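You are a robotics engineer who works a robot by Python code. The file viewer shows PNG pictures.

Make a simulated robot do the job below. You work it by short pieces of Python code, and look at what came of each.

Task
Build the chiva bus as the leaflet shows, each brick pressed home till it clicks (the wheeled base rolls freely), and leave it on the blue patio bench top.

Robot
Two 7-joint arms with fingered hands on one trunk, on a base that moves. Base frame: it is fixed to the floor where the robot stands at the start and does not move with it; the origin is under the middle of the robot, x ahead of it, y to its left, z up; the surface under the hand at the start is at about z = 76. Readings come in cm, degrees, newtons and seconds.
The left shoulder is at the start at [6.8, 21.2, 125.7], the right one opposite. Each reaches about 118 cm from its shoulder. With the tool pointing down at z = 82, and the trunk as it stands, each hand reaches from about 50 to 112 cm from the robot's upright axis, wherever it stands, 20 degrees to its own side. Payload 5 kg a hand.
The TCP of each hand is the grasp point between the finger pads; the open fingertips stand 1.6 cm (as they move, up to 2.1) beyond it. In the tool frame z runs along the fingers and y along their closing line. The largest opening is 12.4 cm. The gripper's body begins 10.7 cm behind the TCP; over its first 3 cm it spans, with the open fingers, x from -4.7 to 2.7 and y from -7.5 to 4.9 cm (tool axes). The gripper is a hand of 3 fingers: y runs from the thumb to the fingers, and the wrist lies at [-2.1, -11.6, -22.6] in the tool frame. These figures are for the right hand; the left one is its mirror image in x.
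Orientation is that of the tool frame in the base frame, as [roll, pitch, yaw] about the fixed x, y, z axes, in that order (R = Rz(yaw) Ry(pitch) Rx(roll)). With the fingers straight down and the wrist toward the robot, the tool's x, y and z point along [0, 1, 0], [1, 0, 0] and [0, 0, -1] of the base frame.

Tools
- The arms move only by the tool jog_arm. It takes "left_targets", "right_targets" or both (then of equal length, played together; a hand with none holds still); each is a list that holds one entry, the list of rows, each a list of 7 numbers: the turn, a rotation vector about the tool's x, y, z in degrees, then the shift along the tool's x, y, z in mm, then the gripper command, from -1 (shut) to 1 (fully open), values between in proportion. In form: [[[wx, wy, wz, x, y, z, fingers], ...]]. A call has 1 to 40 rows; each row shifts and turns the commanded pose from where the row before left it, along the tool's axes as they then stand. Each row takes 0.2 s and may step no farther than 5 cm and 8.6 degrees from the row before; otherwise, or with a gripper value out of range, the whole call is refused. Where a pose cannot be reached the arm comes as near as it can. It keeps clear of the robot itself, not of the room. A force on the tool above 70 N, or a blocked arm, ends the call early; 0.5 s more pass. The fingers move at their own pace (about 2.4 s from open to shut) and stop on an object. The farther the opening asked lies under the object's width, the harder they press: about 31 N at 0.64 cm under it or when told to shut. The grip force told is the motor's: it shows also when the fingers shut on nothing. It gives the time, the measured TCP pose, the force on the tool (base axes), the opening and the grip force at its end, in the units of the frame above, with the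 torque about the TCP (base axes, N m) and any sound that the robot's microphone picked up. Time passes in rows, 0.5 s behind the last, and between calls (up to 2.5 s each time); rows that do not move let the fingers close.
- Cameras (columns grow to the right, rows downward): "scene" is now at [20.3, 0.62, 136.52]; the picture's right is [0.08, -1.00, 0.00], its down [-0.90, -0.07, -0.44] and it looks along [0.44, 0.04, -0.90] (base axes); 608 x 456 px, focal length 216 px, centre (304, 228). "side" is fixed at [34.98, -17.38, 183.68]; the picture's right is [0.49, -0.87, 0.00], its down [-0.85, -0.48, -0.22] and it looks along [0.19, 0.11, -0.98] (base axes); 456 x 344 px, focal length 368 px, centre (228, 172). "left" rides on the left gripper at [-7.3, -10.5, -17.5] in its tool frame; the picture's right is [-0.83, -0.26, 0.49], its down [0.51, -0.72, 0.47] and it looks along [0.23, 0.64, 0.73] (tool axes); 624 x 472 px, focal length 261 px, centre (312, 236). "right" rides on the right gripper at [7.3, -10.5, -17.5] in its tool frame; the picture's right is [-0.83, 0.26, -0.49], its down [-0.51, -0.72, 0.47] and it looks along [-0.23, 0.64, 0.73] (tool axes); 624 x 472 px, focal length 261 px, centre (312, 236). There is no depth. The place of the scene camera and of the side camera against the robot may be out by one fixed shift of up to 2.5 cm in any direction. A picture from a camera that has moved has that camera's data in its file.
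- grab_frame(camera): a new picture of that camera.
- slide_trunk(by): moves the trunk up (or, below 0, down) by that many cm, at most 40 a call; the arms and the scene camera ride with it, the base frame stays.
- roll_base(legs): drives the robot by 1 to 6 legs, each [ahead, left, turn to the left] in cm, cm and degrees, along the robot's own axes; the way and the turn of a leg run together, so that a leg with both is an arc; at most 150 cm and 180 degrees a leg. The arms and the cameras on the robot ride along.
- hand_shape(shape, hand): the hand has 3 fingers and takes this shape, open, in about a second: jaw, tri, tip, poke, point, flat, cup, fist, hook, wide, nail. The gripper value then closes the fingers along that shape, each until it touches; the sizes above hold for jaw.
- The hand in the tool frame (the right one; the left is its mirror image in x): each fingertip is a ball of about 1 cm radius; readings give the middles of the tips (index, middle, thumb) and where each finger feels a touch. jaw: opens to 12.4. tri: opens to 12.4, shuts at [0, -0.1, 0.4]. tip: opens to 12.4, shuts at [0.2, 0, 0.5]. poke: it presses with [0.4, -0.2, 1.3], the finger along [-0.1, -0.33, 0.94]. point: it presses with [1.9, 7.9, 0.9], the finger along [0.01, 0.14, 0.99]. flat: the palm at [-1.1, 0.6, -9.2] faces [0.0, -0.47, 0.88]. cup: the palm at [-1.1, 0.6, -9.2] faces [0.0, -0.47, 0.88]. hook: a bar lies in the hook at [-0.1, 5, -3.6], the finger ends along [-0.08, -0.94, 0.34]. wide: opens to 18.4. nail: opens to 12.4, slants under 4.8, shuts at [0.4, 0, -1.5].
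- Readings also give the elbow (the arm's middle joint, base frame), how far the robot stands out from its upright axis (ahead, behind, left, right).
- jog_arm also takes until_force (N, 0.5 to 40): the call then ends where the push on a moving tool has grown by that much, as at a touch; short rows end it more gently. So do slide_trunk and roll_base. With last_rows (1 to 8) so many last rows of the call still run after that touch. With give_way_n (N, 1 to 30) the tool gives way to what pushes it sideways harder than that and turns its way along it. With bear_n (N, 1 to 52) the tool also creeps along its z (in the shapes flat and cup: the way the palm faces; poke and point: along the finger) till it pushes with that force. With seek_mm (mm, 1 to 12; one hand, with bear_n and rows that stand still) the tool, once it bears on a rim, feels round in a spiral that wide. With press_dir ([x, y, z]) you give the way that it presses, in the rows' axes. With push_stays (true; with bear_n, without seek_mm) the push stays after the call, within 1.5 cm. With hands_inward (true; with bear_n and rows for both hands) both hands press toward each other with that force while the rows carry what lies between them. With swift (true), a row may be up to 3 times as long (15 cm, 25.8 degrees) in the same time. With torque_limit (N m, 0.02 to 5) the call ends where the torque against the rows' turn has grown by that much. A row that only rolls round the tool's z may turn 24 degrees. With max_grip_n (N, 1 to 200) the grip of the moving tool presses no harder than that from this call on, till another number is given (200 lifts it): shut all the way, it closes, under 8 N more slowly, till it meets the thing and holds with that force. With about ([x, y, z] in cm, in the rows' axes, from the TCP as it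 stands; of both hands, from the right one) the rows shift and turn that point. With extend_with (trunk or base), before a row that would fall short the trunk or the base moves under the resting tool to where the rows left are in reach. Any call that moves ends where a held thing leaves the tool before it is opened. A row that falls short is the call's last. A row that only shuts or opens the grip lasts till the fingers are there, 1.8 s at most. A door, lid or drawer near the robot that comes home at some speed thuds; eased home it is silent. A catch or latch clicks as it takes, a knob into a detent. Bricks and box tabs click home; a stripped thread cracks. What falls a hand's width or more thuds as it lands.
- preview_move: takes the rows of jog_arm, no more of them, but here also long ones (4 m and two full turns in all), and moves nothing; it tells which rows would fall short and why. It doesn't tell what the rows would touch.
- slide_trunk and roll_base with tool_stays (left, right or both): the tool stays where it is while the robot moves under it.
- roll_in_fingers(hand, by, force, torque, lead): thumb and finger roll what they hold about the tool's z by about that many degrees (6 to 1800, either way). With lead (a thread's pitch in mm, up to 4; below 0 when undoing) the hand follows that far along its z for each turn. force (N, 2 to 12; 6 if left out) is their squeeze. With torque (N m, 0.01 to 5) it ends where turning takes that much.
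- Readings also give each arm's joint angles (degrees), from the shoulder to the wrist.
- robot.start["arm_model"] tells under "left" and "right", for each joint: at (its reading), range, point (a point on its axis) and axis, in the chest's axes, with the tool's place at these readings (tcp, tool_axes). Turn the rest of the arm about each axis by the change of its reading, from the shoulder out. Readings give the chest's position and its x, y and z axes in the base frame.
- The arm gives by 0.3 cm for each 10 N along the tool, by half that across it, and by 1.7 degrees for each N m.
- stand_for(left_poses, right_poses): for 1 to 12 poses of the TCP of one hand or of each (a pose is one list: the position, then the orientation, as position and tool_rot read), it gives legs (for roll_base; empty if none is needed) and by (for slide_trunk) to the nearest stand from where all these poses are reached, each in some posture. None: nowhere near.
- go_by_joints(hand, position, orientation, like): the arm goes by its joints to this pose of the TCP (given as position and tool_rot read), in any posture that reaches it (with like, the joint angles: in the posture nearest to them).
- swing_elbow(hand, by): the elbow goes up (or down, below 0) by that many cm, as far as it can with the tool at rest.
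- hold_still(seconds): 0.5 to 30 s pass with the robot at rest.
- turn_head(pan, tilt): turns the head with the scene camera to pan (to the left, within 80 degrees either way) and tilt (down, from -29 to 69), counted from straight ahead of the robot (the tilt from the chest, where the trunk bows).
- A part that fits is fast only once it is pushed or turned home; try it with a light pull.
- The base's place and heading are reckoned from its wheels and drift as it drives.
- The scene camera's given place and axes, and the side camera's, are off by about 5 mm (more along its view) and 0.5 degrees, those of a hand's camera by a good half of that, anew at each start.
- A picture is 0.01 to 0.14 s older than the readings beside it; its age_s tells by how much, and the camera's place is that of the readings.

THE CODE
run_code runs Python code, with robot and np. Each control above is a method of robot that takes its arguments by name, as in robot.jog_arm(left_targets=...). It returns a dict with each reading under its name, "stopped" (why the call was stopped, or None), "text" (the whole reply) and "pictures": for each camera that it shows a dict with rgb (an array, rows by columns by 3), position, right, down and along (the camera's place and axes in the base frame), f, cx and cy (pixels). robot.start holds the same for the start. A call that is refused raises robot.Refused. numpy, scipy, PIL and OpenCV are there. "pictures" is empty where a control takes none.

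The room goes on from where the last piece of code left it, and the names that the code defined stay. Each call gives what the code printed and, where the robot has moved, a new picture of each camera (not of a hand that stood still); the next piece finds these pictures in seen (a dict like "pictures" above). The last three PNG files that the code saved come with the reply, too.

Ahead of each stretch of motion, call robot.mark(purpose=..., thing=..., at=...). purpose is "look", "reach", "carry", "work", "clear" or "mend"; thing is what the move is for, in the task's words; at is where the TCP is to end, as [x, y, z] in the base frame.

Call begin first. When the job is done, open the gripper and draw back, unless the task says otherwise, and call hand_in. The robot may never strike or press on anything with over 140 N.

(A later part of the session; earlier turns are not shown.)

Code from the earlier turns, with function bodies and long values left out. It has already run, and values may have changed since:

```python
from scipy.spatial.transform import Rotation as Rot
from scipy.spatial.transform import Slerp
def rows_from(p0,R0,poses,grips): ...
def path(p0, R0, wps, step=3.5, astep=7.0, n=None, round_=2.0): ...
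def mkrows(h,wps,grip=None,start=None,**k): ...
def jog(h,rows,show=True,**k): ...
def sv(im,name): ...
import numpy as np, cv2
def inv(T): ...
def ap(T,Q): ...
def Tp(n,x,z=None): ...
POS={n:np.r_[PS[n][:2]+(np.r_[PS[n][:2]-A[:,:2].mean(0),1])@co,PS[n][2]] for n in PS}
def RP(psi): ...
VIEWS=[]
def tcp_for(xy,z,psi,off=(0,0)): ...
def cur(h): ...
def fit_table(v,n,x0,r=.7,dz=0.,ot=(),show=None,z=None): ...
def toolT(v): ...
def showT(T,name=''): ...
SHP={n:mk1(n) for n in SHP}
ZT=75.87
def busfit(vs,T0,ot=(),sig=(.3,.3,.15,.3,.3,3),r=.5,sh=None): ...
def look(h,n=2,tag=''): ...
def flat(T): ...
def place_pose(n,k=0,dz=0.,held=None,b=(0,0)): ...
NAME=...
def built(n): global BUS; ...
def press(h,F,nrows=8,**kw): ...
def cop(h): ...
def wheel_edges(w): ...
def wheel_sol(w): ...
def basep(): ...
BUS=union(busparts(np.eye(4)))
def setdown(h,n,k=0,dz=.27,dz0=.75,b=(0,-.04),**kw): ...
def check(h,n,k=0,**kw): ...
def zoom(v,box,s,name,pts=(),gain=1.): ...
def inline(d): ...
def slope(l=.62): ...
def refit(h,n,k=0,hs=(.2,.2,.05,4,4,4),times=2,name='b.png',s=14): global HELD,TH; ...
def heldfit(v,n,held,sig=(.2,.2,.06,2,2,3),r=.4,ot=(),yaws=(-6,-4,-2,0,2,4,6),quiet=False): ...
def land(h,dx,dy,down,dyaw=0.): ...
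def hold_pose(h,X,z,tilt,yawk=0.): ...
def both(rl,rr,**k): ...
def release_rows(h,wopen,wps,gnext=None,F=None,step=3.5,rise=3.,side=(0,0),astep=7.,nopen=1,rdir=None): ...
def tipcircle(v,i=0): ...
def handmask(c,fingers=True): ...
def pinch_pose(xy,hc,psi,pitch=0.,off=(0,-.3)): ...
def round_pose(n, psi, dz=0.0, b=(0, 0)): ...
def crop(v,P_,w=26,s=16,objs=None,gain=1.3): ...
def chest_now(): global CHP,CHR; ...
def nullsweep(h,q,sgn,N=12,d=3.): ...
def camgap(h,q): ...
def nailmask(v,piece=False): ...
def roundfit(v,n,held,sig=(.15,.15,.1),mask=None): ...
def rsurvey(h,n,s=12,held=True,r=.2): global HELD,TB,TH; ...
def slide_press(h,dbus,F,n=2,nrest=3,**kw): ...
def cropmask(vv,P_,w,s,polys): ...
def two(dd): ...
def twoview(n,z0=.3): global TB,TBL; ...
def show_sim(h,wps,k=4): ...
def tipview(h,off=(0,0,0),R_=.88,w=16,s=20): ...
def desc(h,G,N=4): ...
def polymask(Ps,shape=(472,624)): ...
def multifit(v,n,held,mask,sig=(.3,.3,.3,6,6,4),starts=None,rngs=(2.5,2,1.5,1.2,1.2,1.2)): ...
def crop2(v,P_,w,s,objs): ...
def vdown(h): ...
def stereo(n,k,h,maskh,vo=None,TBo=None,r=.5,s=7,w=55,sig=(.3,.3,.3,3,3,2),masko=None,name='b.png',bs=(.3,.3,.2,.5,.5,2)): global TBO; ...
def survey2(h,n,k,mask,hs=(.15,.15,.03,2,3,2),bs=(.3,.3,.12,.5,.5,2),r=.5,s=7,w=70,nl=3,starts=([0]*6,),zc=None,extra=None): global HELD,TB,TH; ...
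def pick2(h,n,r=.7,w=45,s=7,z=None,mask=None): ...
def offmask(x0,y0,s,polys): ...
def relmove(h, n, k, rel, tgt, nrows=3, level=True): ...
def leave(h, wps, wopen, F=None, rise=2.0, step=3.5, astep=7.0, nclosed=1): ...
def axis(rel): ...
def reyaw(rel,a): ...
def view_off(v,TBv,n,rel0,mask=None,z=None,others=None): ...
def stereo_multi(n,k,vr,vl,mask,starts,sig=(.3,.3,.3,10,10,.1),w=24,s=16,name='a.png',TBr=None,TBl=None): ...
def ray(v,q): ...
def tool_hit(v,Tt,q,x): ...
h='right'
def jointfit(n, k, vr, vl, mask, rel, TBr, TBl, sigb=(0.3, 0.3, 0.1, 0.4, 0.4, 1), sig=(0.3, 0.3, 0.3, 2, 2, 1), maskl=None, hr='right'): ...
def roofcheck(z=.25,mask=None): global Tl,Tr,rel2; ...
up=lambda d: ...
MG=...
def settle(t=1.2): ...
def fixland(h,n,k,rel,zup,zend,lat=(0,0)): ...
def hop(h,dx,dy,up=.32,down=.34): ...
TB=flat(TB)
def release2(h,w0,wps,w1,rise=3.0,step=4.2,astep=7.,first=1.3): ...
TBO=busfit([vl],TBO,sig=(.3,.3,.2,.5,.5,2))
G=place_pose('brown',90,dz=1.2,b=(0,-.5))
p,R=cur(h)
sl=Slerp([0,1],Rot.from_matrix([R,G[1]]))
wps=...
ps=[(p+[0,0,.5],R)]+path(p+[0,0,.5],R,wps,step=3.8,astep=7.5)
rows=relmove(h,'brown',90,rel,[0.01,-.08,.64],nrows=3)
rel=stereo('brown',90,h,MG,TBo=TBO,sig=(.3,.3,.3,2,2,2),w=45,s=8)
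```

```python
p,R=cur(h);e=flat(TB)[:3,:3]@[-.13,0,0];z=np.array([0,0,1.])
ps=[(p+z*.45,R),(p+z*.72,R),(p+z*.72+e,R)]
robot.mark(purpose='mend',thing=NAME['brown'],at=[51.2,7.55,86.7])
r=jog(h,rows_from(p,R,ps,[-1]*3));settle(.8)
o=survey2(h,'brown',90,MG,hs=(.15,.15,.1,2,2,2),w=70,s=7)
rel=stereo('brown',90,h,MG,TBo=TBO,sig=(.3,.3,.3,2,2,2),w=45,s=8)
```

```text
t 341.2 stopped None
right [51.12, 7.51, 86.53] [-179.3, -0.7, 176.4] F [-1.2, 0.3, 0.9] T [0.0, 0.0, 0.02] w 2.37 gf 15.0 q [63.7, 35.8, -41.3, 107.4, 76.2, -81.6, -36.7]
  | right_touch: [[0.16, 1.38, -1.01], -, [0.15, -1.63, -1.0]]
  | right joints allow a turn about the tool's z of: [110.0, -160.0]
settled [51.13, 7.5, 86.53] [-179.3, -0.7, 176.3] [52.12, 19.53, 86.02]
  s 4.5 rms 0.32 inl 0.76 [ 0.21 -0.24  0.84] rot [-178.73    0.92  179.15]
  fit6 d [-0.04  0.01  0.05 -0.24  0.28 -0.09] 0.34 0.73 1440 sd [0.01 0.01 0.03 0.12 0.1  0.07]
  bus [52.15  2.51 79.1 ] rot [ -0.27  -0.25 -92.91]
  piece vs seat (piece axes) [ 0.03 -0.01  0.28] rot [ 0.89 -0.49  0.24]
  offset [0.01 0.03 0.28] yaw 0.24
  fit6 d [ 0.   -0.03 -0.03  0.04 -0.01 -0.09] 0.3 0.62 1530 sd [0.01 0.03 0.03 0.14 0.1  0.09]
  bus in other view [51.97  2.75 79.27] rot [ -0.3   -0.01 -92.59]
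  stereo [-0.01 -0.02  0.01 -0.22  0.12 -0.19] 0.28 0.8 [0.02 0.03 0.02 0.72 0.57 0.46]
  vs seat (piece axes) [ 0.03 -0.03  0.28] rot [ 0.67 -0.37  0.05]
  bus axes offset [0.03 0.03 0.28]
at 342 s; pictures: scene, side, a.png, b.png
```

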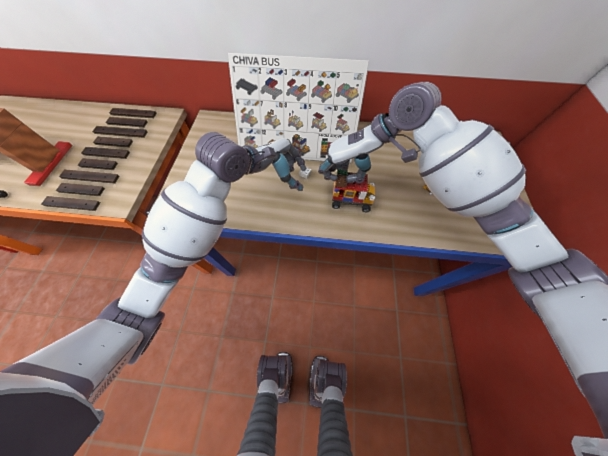

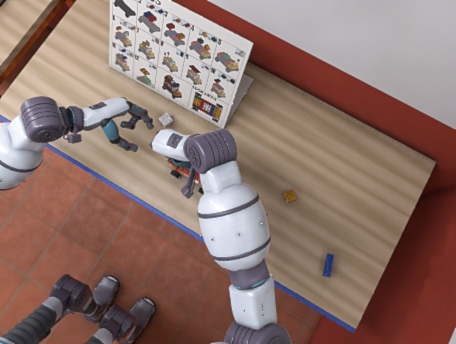

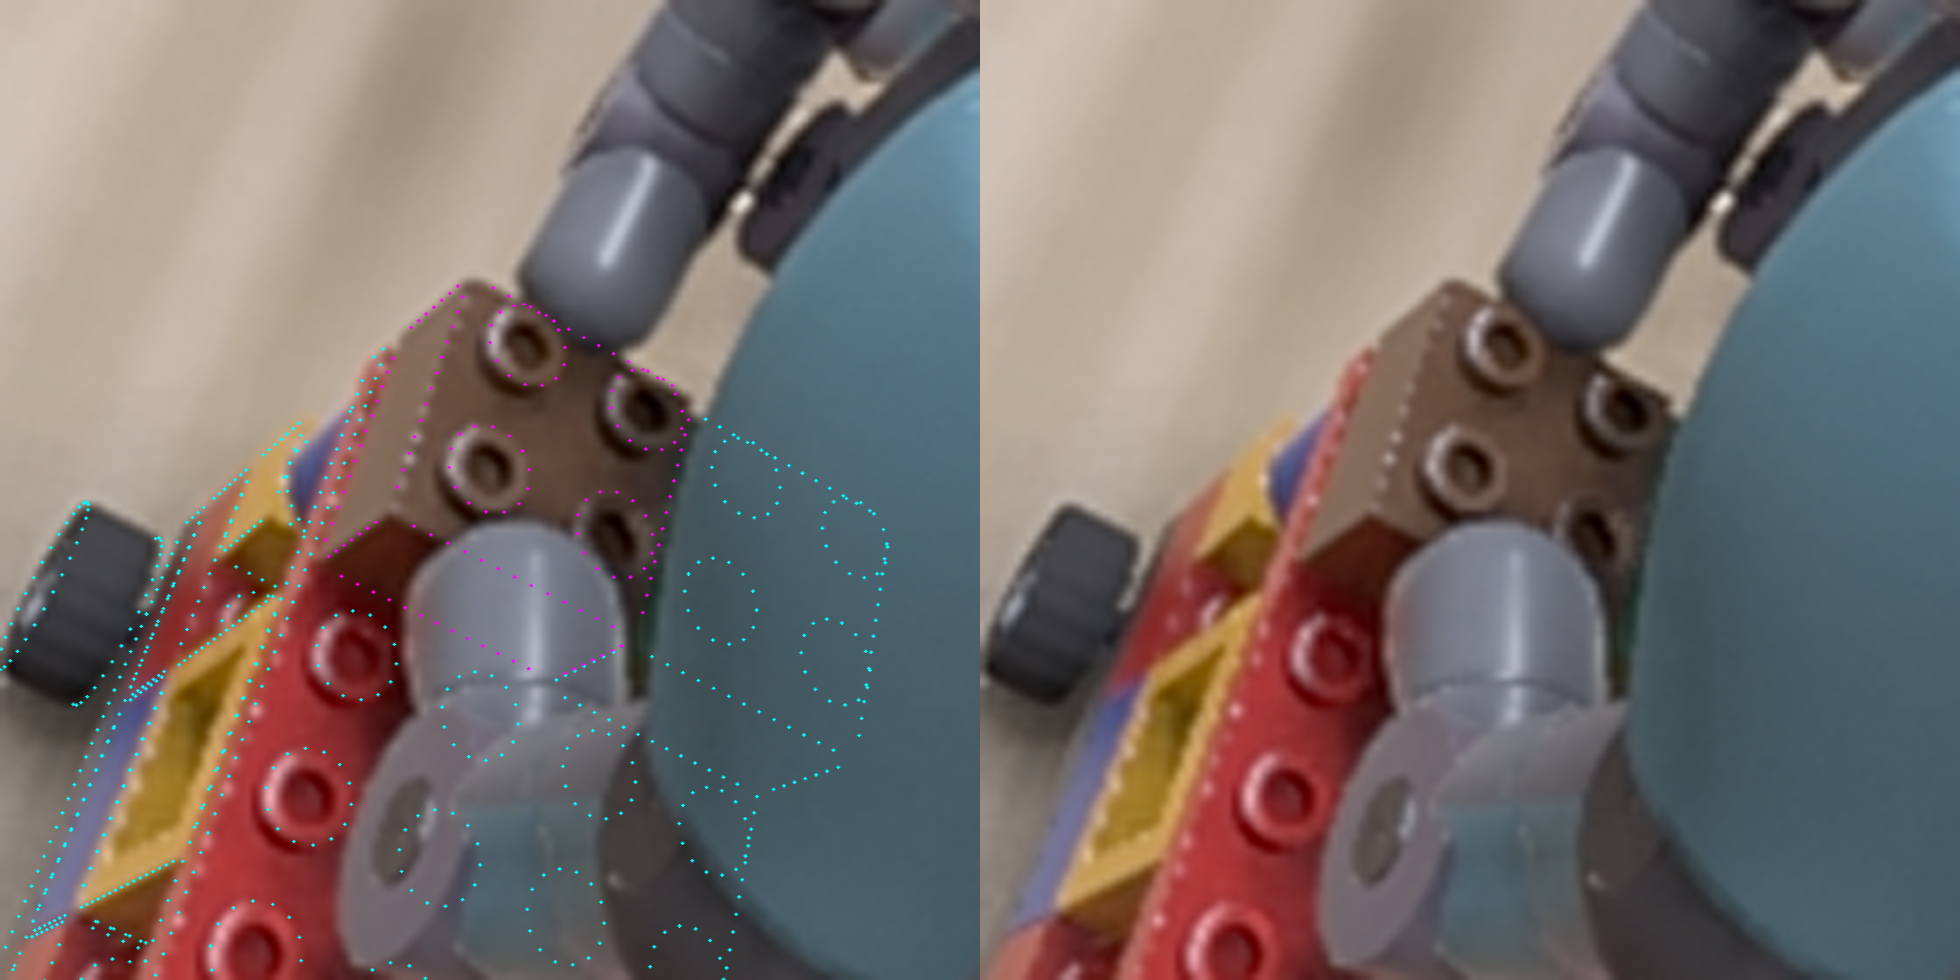

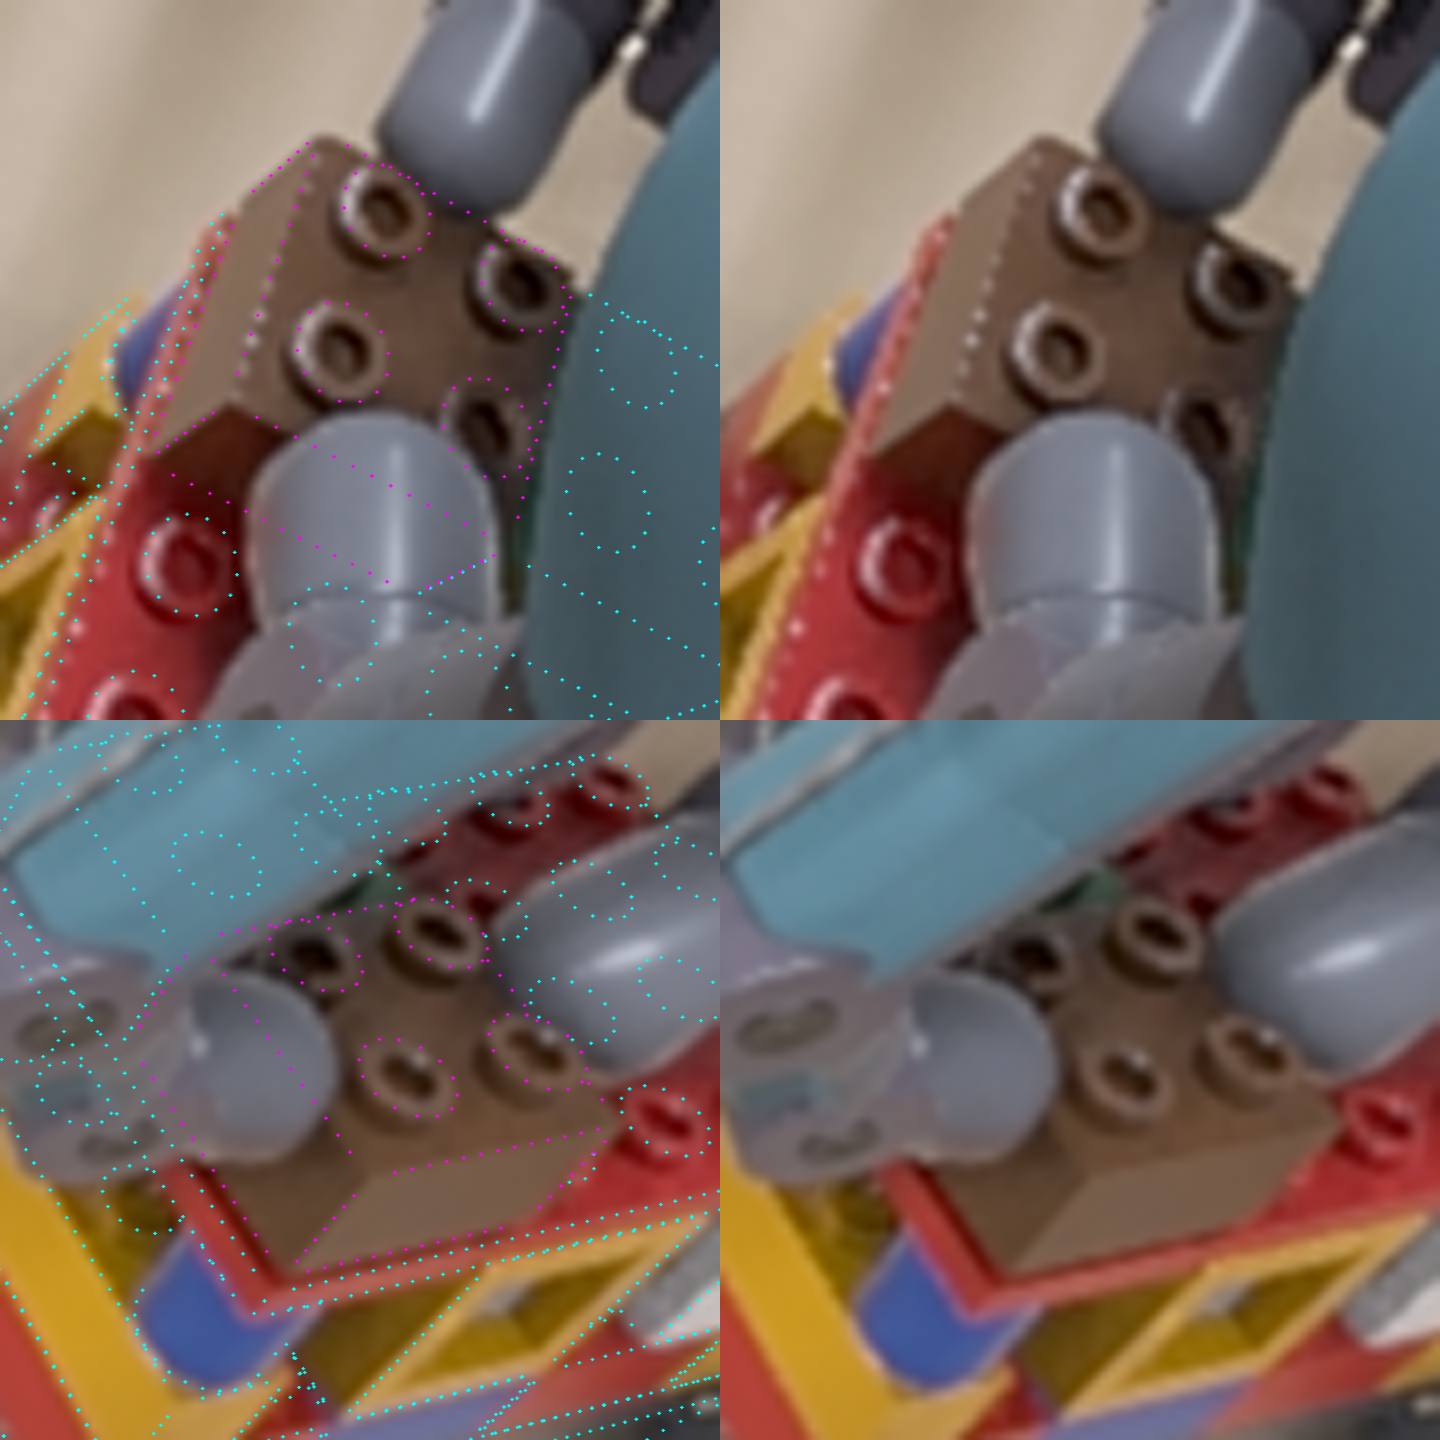

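```python
robot.mark(purpose='work',thing=NAME['brown'],at=[51.1,7.5,86.1])
ok=press('right',16,9,press_dir=vdown('right'))
o=survey2(h,'brown',90,MG,hs=(.15,.15,.3,2,2,2),w=70,s=7)
rel=stereo('brown',90,h,MG,TBo=TBO,sig=(.3,.3,.3,2,2,2),w=45,s=8)
```

```text
t 344.0 stopped None
right [51.01, 7.68, 86.13] [-179.3, -0.4, 176.3] F [-0.9, -0.9, 15.4] T [-0.04, -0.01, 0.01] w 2.51 gf 15.2 q [63.4, 35.7, -41.4, 107.2, 75.8, -81.1, -37.1]
  | right_touch: [[0.2, 1.44, -1.01], -, [0.0, -1.61, -0.94]]
  | right joints allow a turn about the tool's z of: [160.0, -160.0]
  | heard: click
CLICK
  s 4.5 rms 0.26 inl 0.83 [ 0.18 -0.18  0.77] rot [-179.54    1.41  179.11]
  fit6 d [-0.04 -0.04  0.02 -0.38  0.19  0.03] 0.34 0.74 1424 sd [0.01 0.01 0.03 0.11 0.1  0.07]
  bus [52.09  2.52 79.12] rot [ -0.17  -0.39 -92.88]
  piece vs seat (piece axes) [ 0.06  0.04 -0.1 ] rot [ 0.22 -1.2   0.24]
  offset [-0.04  0.06 -0.1 ] yaw 0.24
  fit6 d [ 0.    0.02  0.05  0.09  0.06 -0.07] 0.3 0.6 1549 sd [0.01 0.03 0.03 0.14 0.11 0.09]
  bus in other view [51.95  2.91 79.33] rot [ -0.36   0.07 -92.66]
  stereo [-0.04 -0.07  0.06 -0.5   0.1  -0.18] 0.29 0.76 [0.02 0.03 0.02 0.76 0.68 0.48]
  vs seat (piece axes) [ 0.02 -0.03 -0.03] rot [-0.28 -1.1   0.07]
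  bus axes offset [ 0.03  0.02 -0.03]
at 344 s; pictures: scene, right, side, a.png, b.png
```

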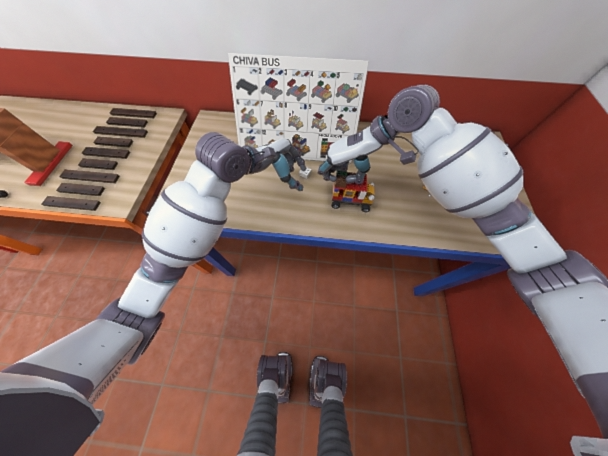

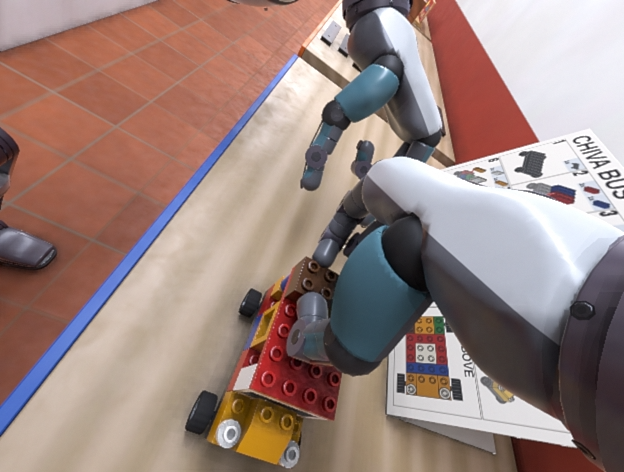

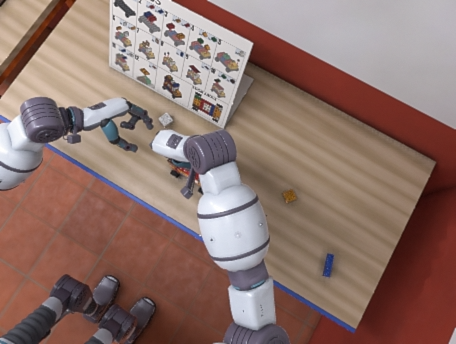

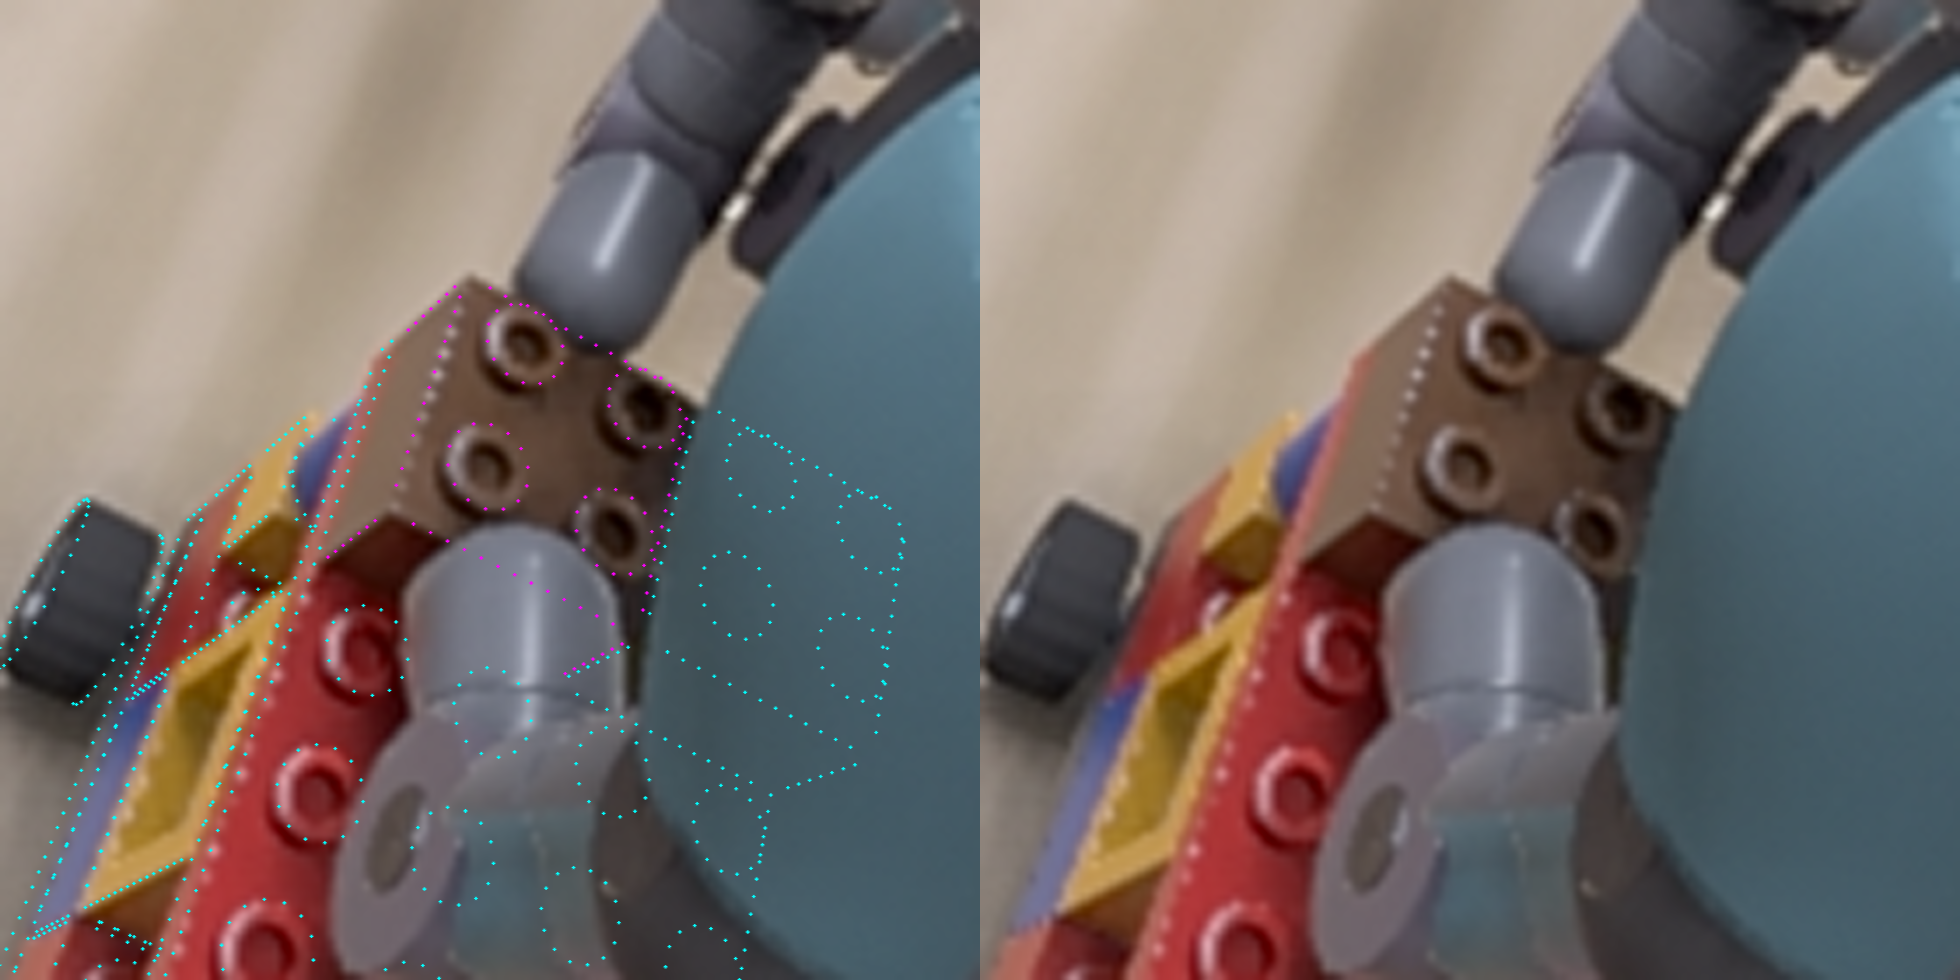

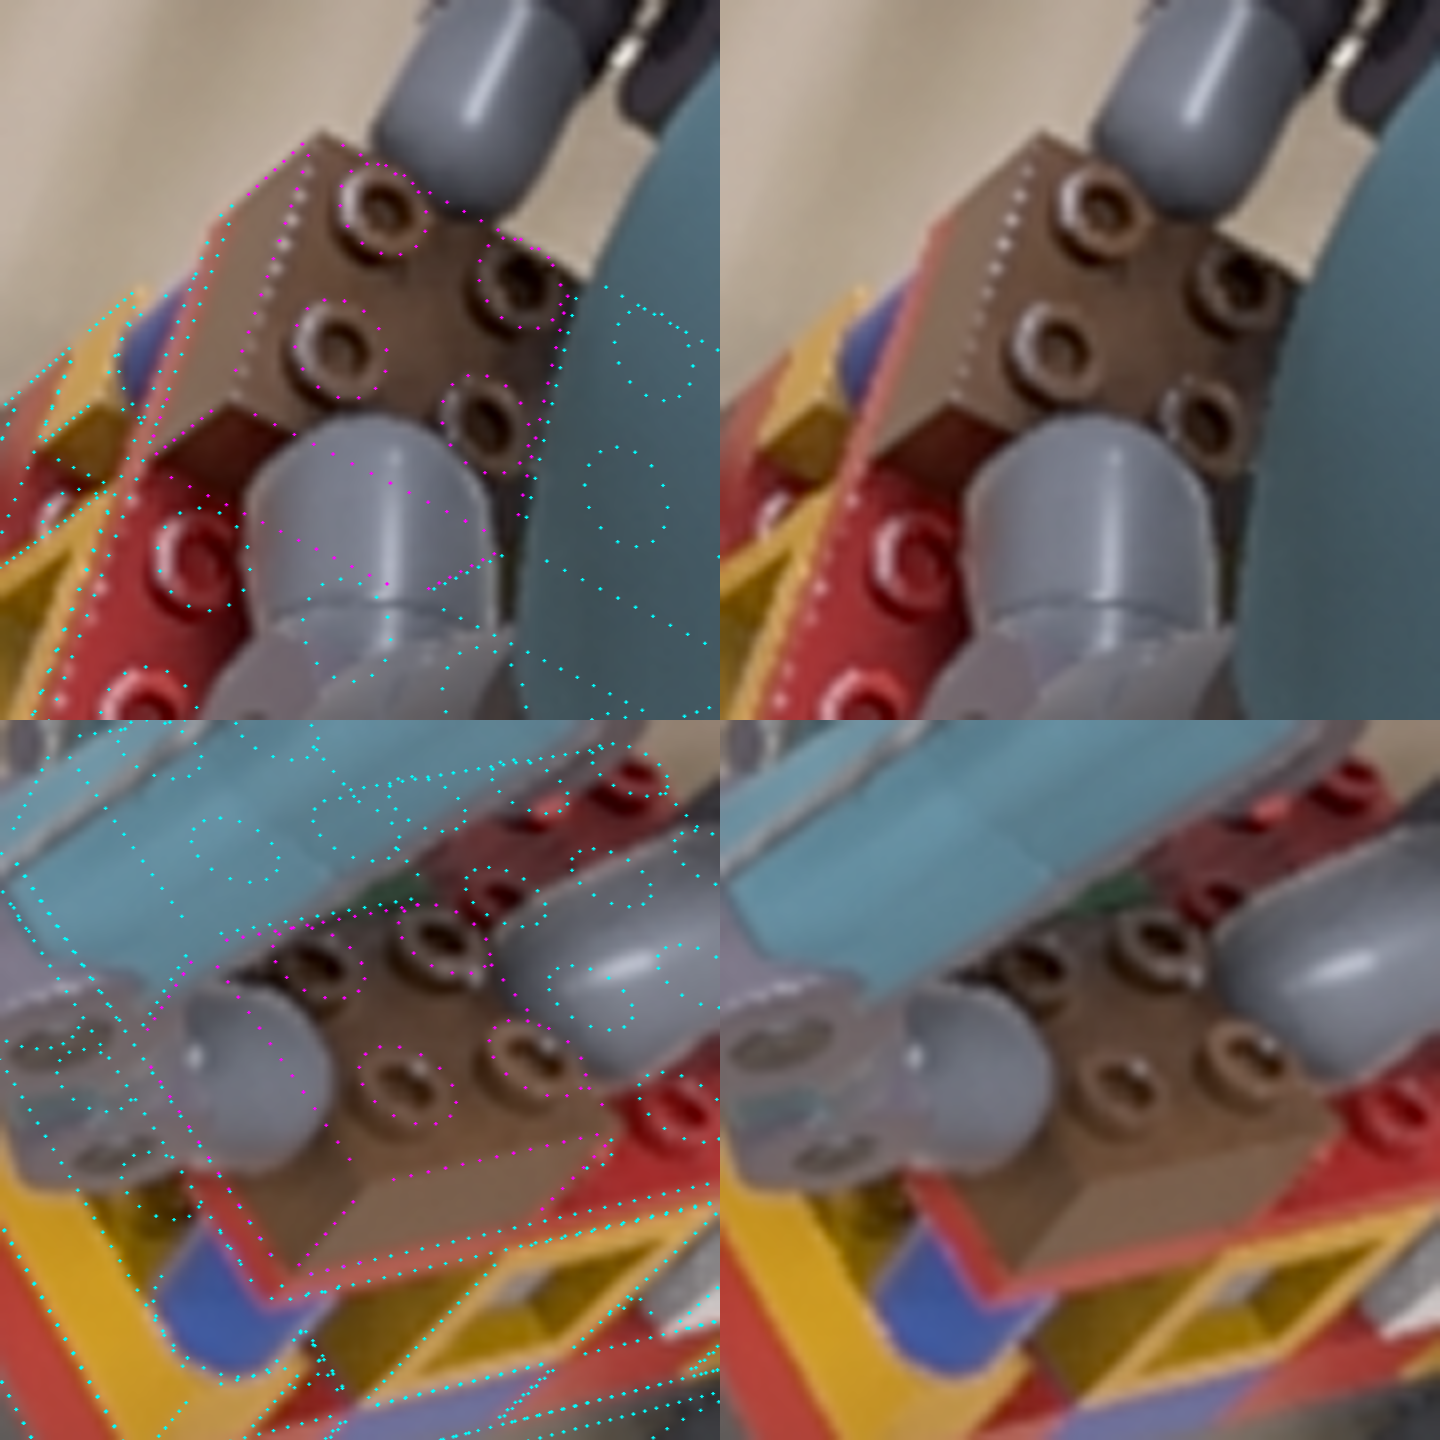

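```python
built('brown');TB=flat(TB);TB[2,3]=79.08
# refresh the white brick from an earlier right-hand view
vw=[w for w in VIEWS if w['hand']=='right' and w['tag']=='roof over'][0]
xw=fit_table(vw,'white',POS['white'],r=.8,z=ZT);POS['white']=xw
psi=POS['white'][2]+180;print(psi)
H=tcp_for(POS['white'][:2],79.3,psi,off=(0.27,-0.25));p,R=cur(h)
wps=[(np.array([57.5,14.5,89.3]),RP(75)),(H[0]+[-.4,-.4,4.5],H[1]),H]
out=show_sim(h,[(p+[0,0,3.6],R)]+wps,k=3)
rr=release2(h,4.4,wps,4.4,rise=3.6,step=3.5)
pl,Rl=cur('left');rl=mkrows('left',[(pl+[-5,1,0],Rl)],step=1.5)
print(len(rr),len(rl));print(robot.preview_move(right_targets=[rr],left_targets=[rl+[[0,0,0,0,0,0,rl[-1][6]]]*(len(rr)-len(rl))])['text'])
```

```text
white [  61.28   18.98 -112.9 ] 0.28 0.85 203
67.10436510782301
[ 64.  36. -41. 108.  76. -82. -36.] 0.0 elb [ 22.3 -32.8  96.2] wr [ 52.8  -3.8 110.1] 8.2
[ 68.  32. -42. 106.  72. -82. -29.] 0.0 elb [ 25.1 -29.9  96.5] wr [ 54.5  -0.6 112.1] 8.8
[ 69.  26. -44. 100.  65. -78. -23.] 0.0 elb [ 27.4 -25.4  95.7] wr [ 57.1   3.9 110.4] 9.5
[ 68.  22. -46.  93.  58. -73. -20.] 0.0 elb [ 27.5 -22.   94. ] wr [ 58.8   7.3 105.2] 10.0
[ 66.  21. -47.  91.  57. -70. -22.] 0.0 elb [ 26.8 -21.4  93. ] wr [ 59.1   7.6 101.9] 10.0
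11 5
every row is in reach
left fingertips at the last pose, as now bent (base frame): [[50.8, 20.1, 85.6], [46.8, 24.9, 89.9], [43.3, 20.5, 85.8]]
right fingertips at the last pose, as now bent (base frame): [[62.0, 21.4, 80.3], [62.7, 18.4, 86.0], [60.4, 17.0, 80.6]]
at 344 s; pictures: scene, side
```

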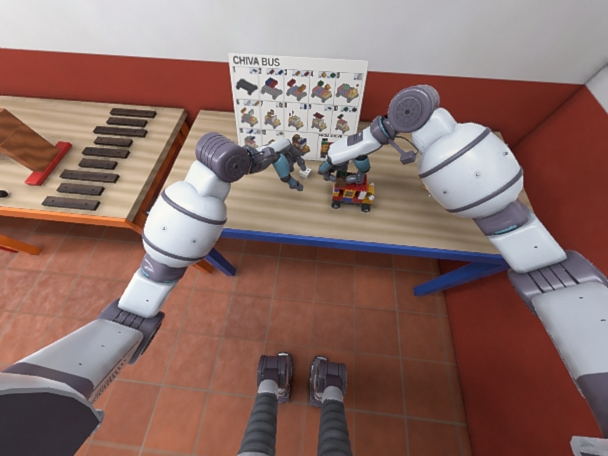

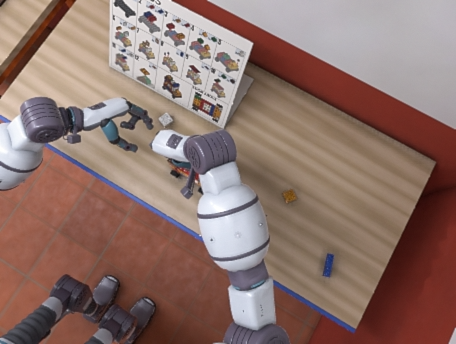

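```python
robot.mark(purpose='reach',thing=NAME['white'],at=[float(a) for a in H[0]])
r=both(rl,rr);print(r['right_elbow']);settle(1.0)
im=pick2(h,'white',w=50,s=7);sv(im,'a.png')
vl=look('left',n=4);TBO=busfit([vl],TBO,sig=(.3,.3,.2,.5,.5,2));showT(TBO,'left bus')
sv(crop2(vl,ap(TBO,[-1,0,5]),w=85,s=5,objs=[(BUS,TBO)]),'b.png')
```

```text
t 346.7 stopped None
left [47.13, 20.44, 86.08] [-179.5, 35.1, 87.7] F [0.3, 1.7, 0.4] T [-0.01, -0.01, -0.02] w 5.19 gf 0.1 q [31.5, 27.2, -17.3, 127.6, 37.2, -72.1, 44.7]
right [61.55, 19.23, 78.91] [-179.7, -0.6, 157.4] F [0.2, -0.1, 0.2] T [0.03, 0.01, -0.03] w 4.29 gf 0.0 q [66.6, 20.6, -46.8, 89.6, 57.7, -70.8, -23.1]
  | left joints allow a turn about the tool's z of: [220.0, -110.0]
  | right joints allow a turn about the tool's z of: [90.0, -160.0]
[27.15, -20.96, 92.99]
settled [61.58, 19.21, 78.89] [-179.7, -0.6, 157.4] [47.13, 20.44, 86.05]
  white [  61.37   18.8  -113.37] 0.21 0.9 165
  in tool [ 0.01 -0.43  3.06] rot [-179.46   -0.3   -89.16]
  fit6 d [ 0.04 -0.01 -0.03  0.   -0.11  0.1 ] 0.31 0.78 1795 sd [0.02 0.03 0.03 0.1  0.11 0.1 ]
  left bus [51.97  2.8  79.3 ] rot [ -0.25   0.08 -92.56]
at 348 s; pictures: scene, right, left, side, a.png, b.png
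```

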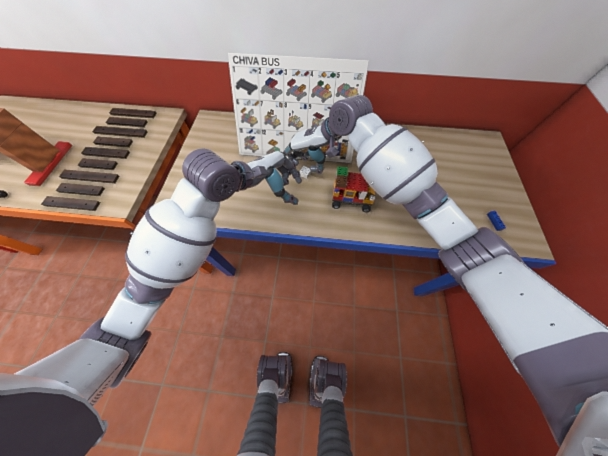

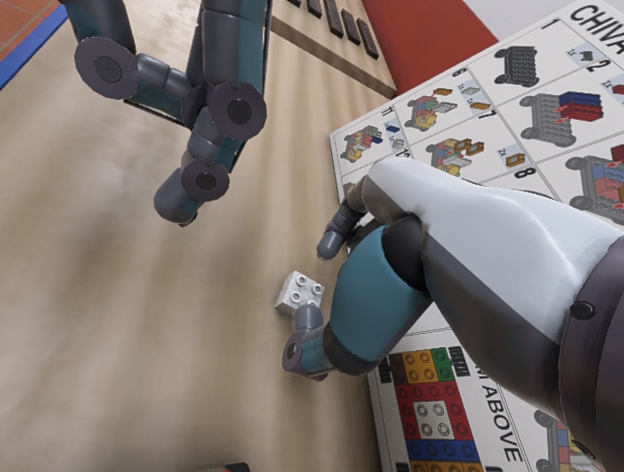

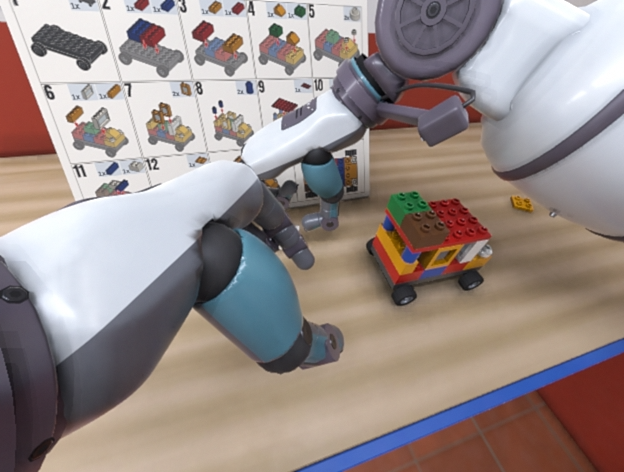

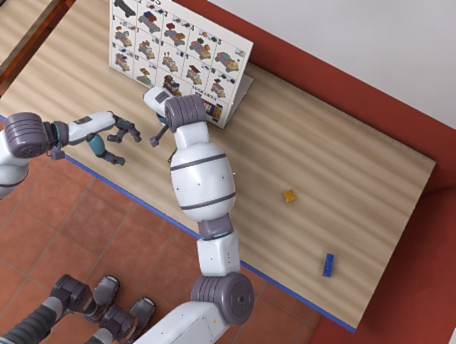

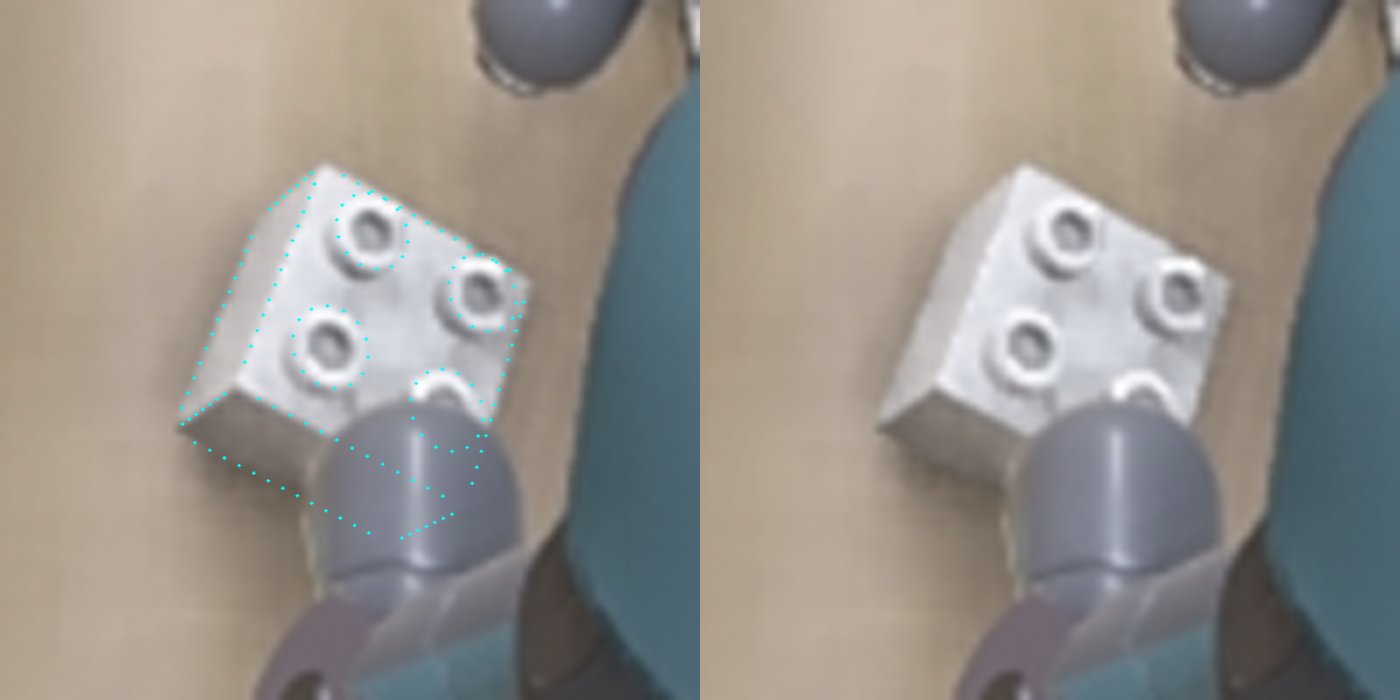

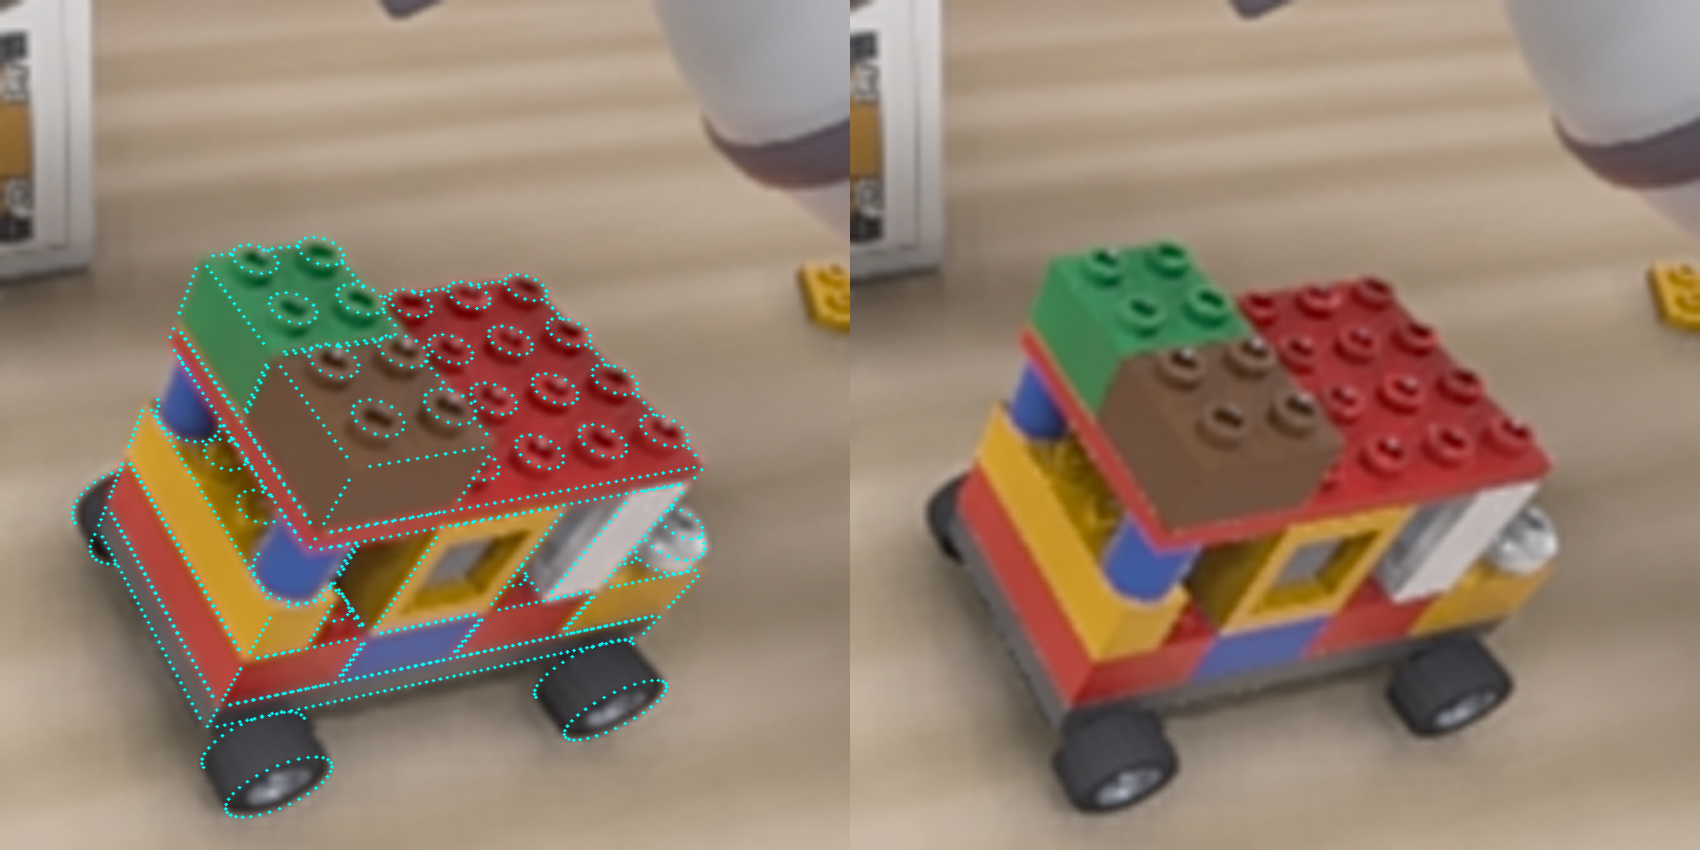

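```python
POS['white'][2]+=90
psi=POS['white'][2]+90
G=tcp_for(POS['white'][:2],76.62,psi,off=(0.27,-0.25))
robot.mark(purpose='reach',thing=NAME['white'],at=[float(a) for a in G[0]])
rows=desc(h,G,4)+[[0,0,0,0,0,0,-1]]*2
r=jog(h,rows,max_grip_n=15);print(r['right_fingertips'],r['right_elbow'])
v=look(h,n=3);H0=inv(toolT(v))@Tp('white',POS['white'],ZT);showT(H0,'expected')
T=multifit(v,'white',H0,MG,sig=(.25,.25,.1,2,2,4),starts=([0]*6,[0,0,0,0,0,4],[0,0,0,0,0,-4]));HELD=inv(toolT(v))@T
sv(crop2(v,ap(T,[0,0,1]),45,7,[(SHP['white'],T)]),'a.png')
```

```text
t 350.4 stopped None
right [61.77, 18.9, 76.58] [179.9, 0.1, 156.6] F [-0.1, 0.1, 2.1] T [-0.01, 0.01, 0.01] w 2.39 gf 15.4 q [65.1, 20.7, -47.1, 88.5, 56.3, -68.2, -24.0]
  | right_touch: [[0.23, 1.36, -0.91], -, [0.12, -1.7, -0.96]]
  | right joints allow a turn about the tool's z of: [80.0, -160.0]
[[0.48, 2.09, -1.34], [-1.22, -0.52, -6.64], [0.34, -2.57, -1.59]] [25.88, -21.0, 92.51]
  expected [ 0.33 -0.27  0.78] rot [ 179.86   -0.22 -179.92]
  s 5.7 rms 0.22 inl 0.97 [ 0.3  -0.32  0.79] rot [-179.55    0.47  178.48]
  s 5.7 rms 0.22 inl 0.97 [ 0.3  -0.31  0.79] rot [-179.52    0.48  178.32]
  s 5.7 rms 0.22 inl 0.96 [ 0.3  -0.31  0.79] rot [-179.47    0.47  178.19]
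at 350 s; pictures: scene, right, side, a.png
```

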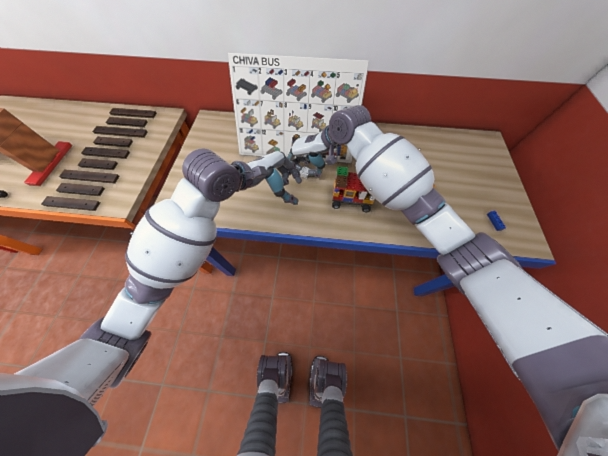

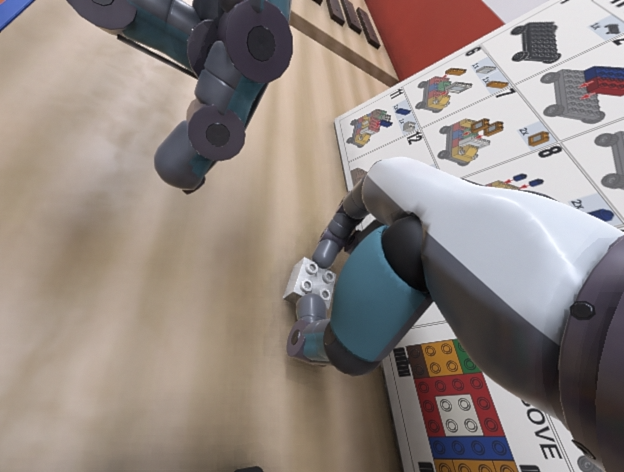

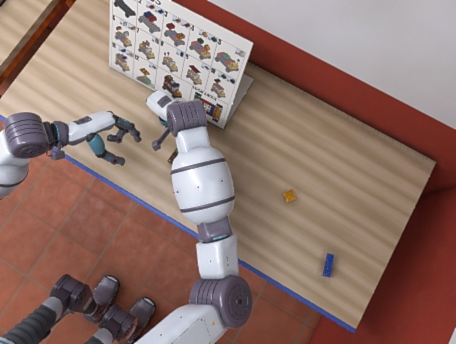

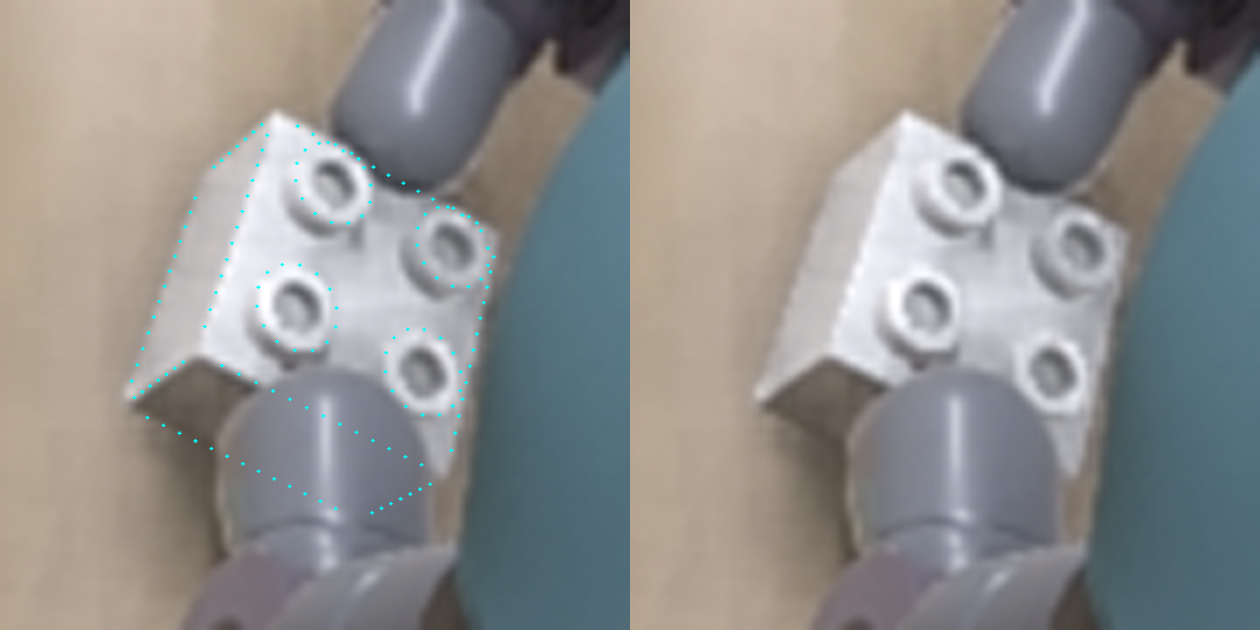

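```python
TB[:2,3]=[52.07,2.55]
G=place_pose('white',0,dz=1.1);print(G[0])
p,R=cur(h);sl=Slerp([0,1],Rot.from_matrix([R,G[1]]))
wps=[(p+[0,0,3.2],R),(np.array([60.5,16,87]),sl(.15).as_matrix()),(np.array([57.5,10.5,90.3]),sl(.45).as_matrix()),(G[0]+[.8,1.2,3.0],sl(.92).as_matrix()),(G[0]+[0,0,1.5],G[1]),G]
ps=[(p+[0,0,.5],R)]+path(p+[0,0,.5],R,wps,step=3.3,astep=7.5)
rows=rows_from(p,R,ps,[-1]*len(ps));print(len(rows));print(robot.preview_move(right_targets=[rows])['text'])
robot.mark(purpose='carry',thing=NAME['white'],at=[float(a) for a in G[0]])
r=jog(h,rows);settle()
o=survey2(h,'white',0,MG,hs=(.2,.2,.25,3,3,2),w=70,s=7)
rel=stereo('white',0,h,MG,TBo=TBO,sig=(.3,.3,.3,2,2,2),w=55,s=7)
```

```text
[52.37  2.22 87.27]
14
every row is in reach
right fingertips at the last pose, as now bent (base frame): [[54.5, 2.5, 88.6], [51.8, 1.0, 93.8], [49.9, 2.7, 88.8]]
t 353.7 stopped None
right [52.29, 2.42, 87.24] [-179.7, -0.5, 85.3] F [-0.5, 0.1, -0.2] T [0.04, 0.02, 0.01] w 2.36 gf 15.4 q [51.9, 31.4, -35.8, 124.7, 16.6, -98.3, 49.3]
  | right_touch: [[0.21, 1.45, -0.89], -, [0.2, -1.76, -1.01]]
  | right joints allow a turn about the tool's z of: [30.0, -240.0]
settled [52.28, 2.41, 87.22] [-179.5, -0.4, 85.4] [47.14, 20.46, 86.03]
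  s 5.5 rms 0.24 inl 0.93 [ 0.33 -0.32  0.81] rot [-178.89    0.12  178.68]
  fit6 d [-0.01  0.07 -0.01  0.27  0.3   0.2 ] 0.33 0.68 1509 sd [0.01 0.01 0.03 0.08 0.1  0.08]
  bus [51.8   2.6  79.07] rot [ -0.32   0.26 -92.68]
  piece vs seat (piece axes) [-0.17  0.12  1.01] rot [ 0.93  0.02 -0.49]
  offset [-0.17  0.12  1.01] yaw -0.49
  fit6 d [ 0.05 -0.01 -0.07  0.25  0.2   0.06] 0.31 0.77 1593 sd [0.02 0.03 0.04 0.11 0.12 0.1 ]
  bus in other view [51.99  2.77 79.23] rot [ -0.46   0.32 -92.5 ]
  stereo [ 0.01  0.   -0.03  0.09 -0.05 -0.4 ] 0.26 0.8 [0.03 0.04 0.03 0.7  0.62 0.58]
  vs seat (piece axes) [-0.16  0.13  0.98] rot [ 1.02 -0.02 -0.88]
  bus axes offset [-0.16  0.13  0.98]
at 355 s; pictures: scene, right, side, a.png, b.png
```

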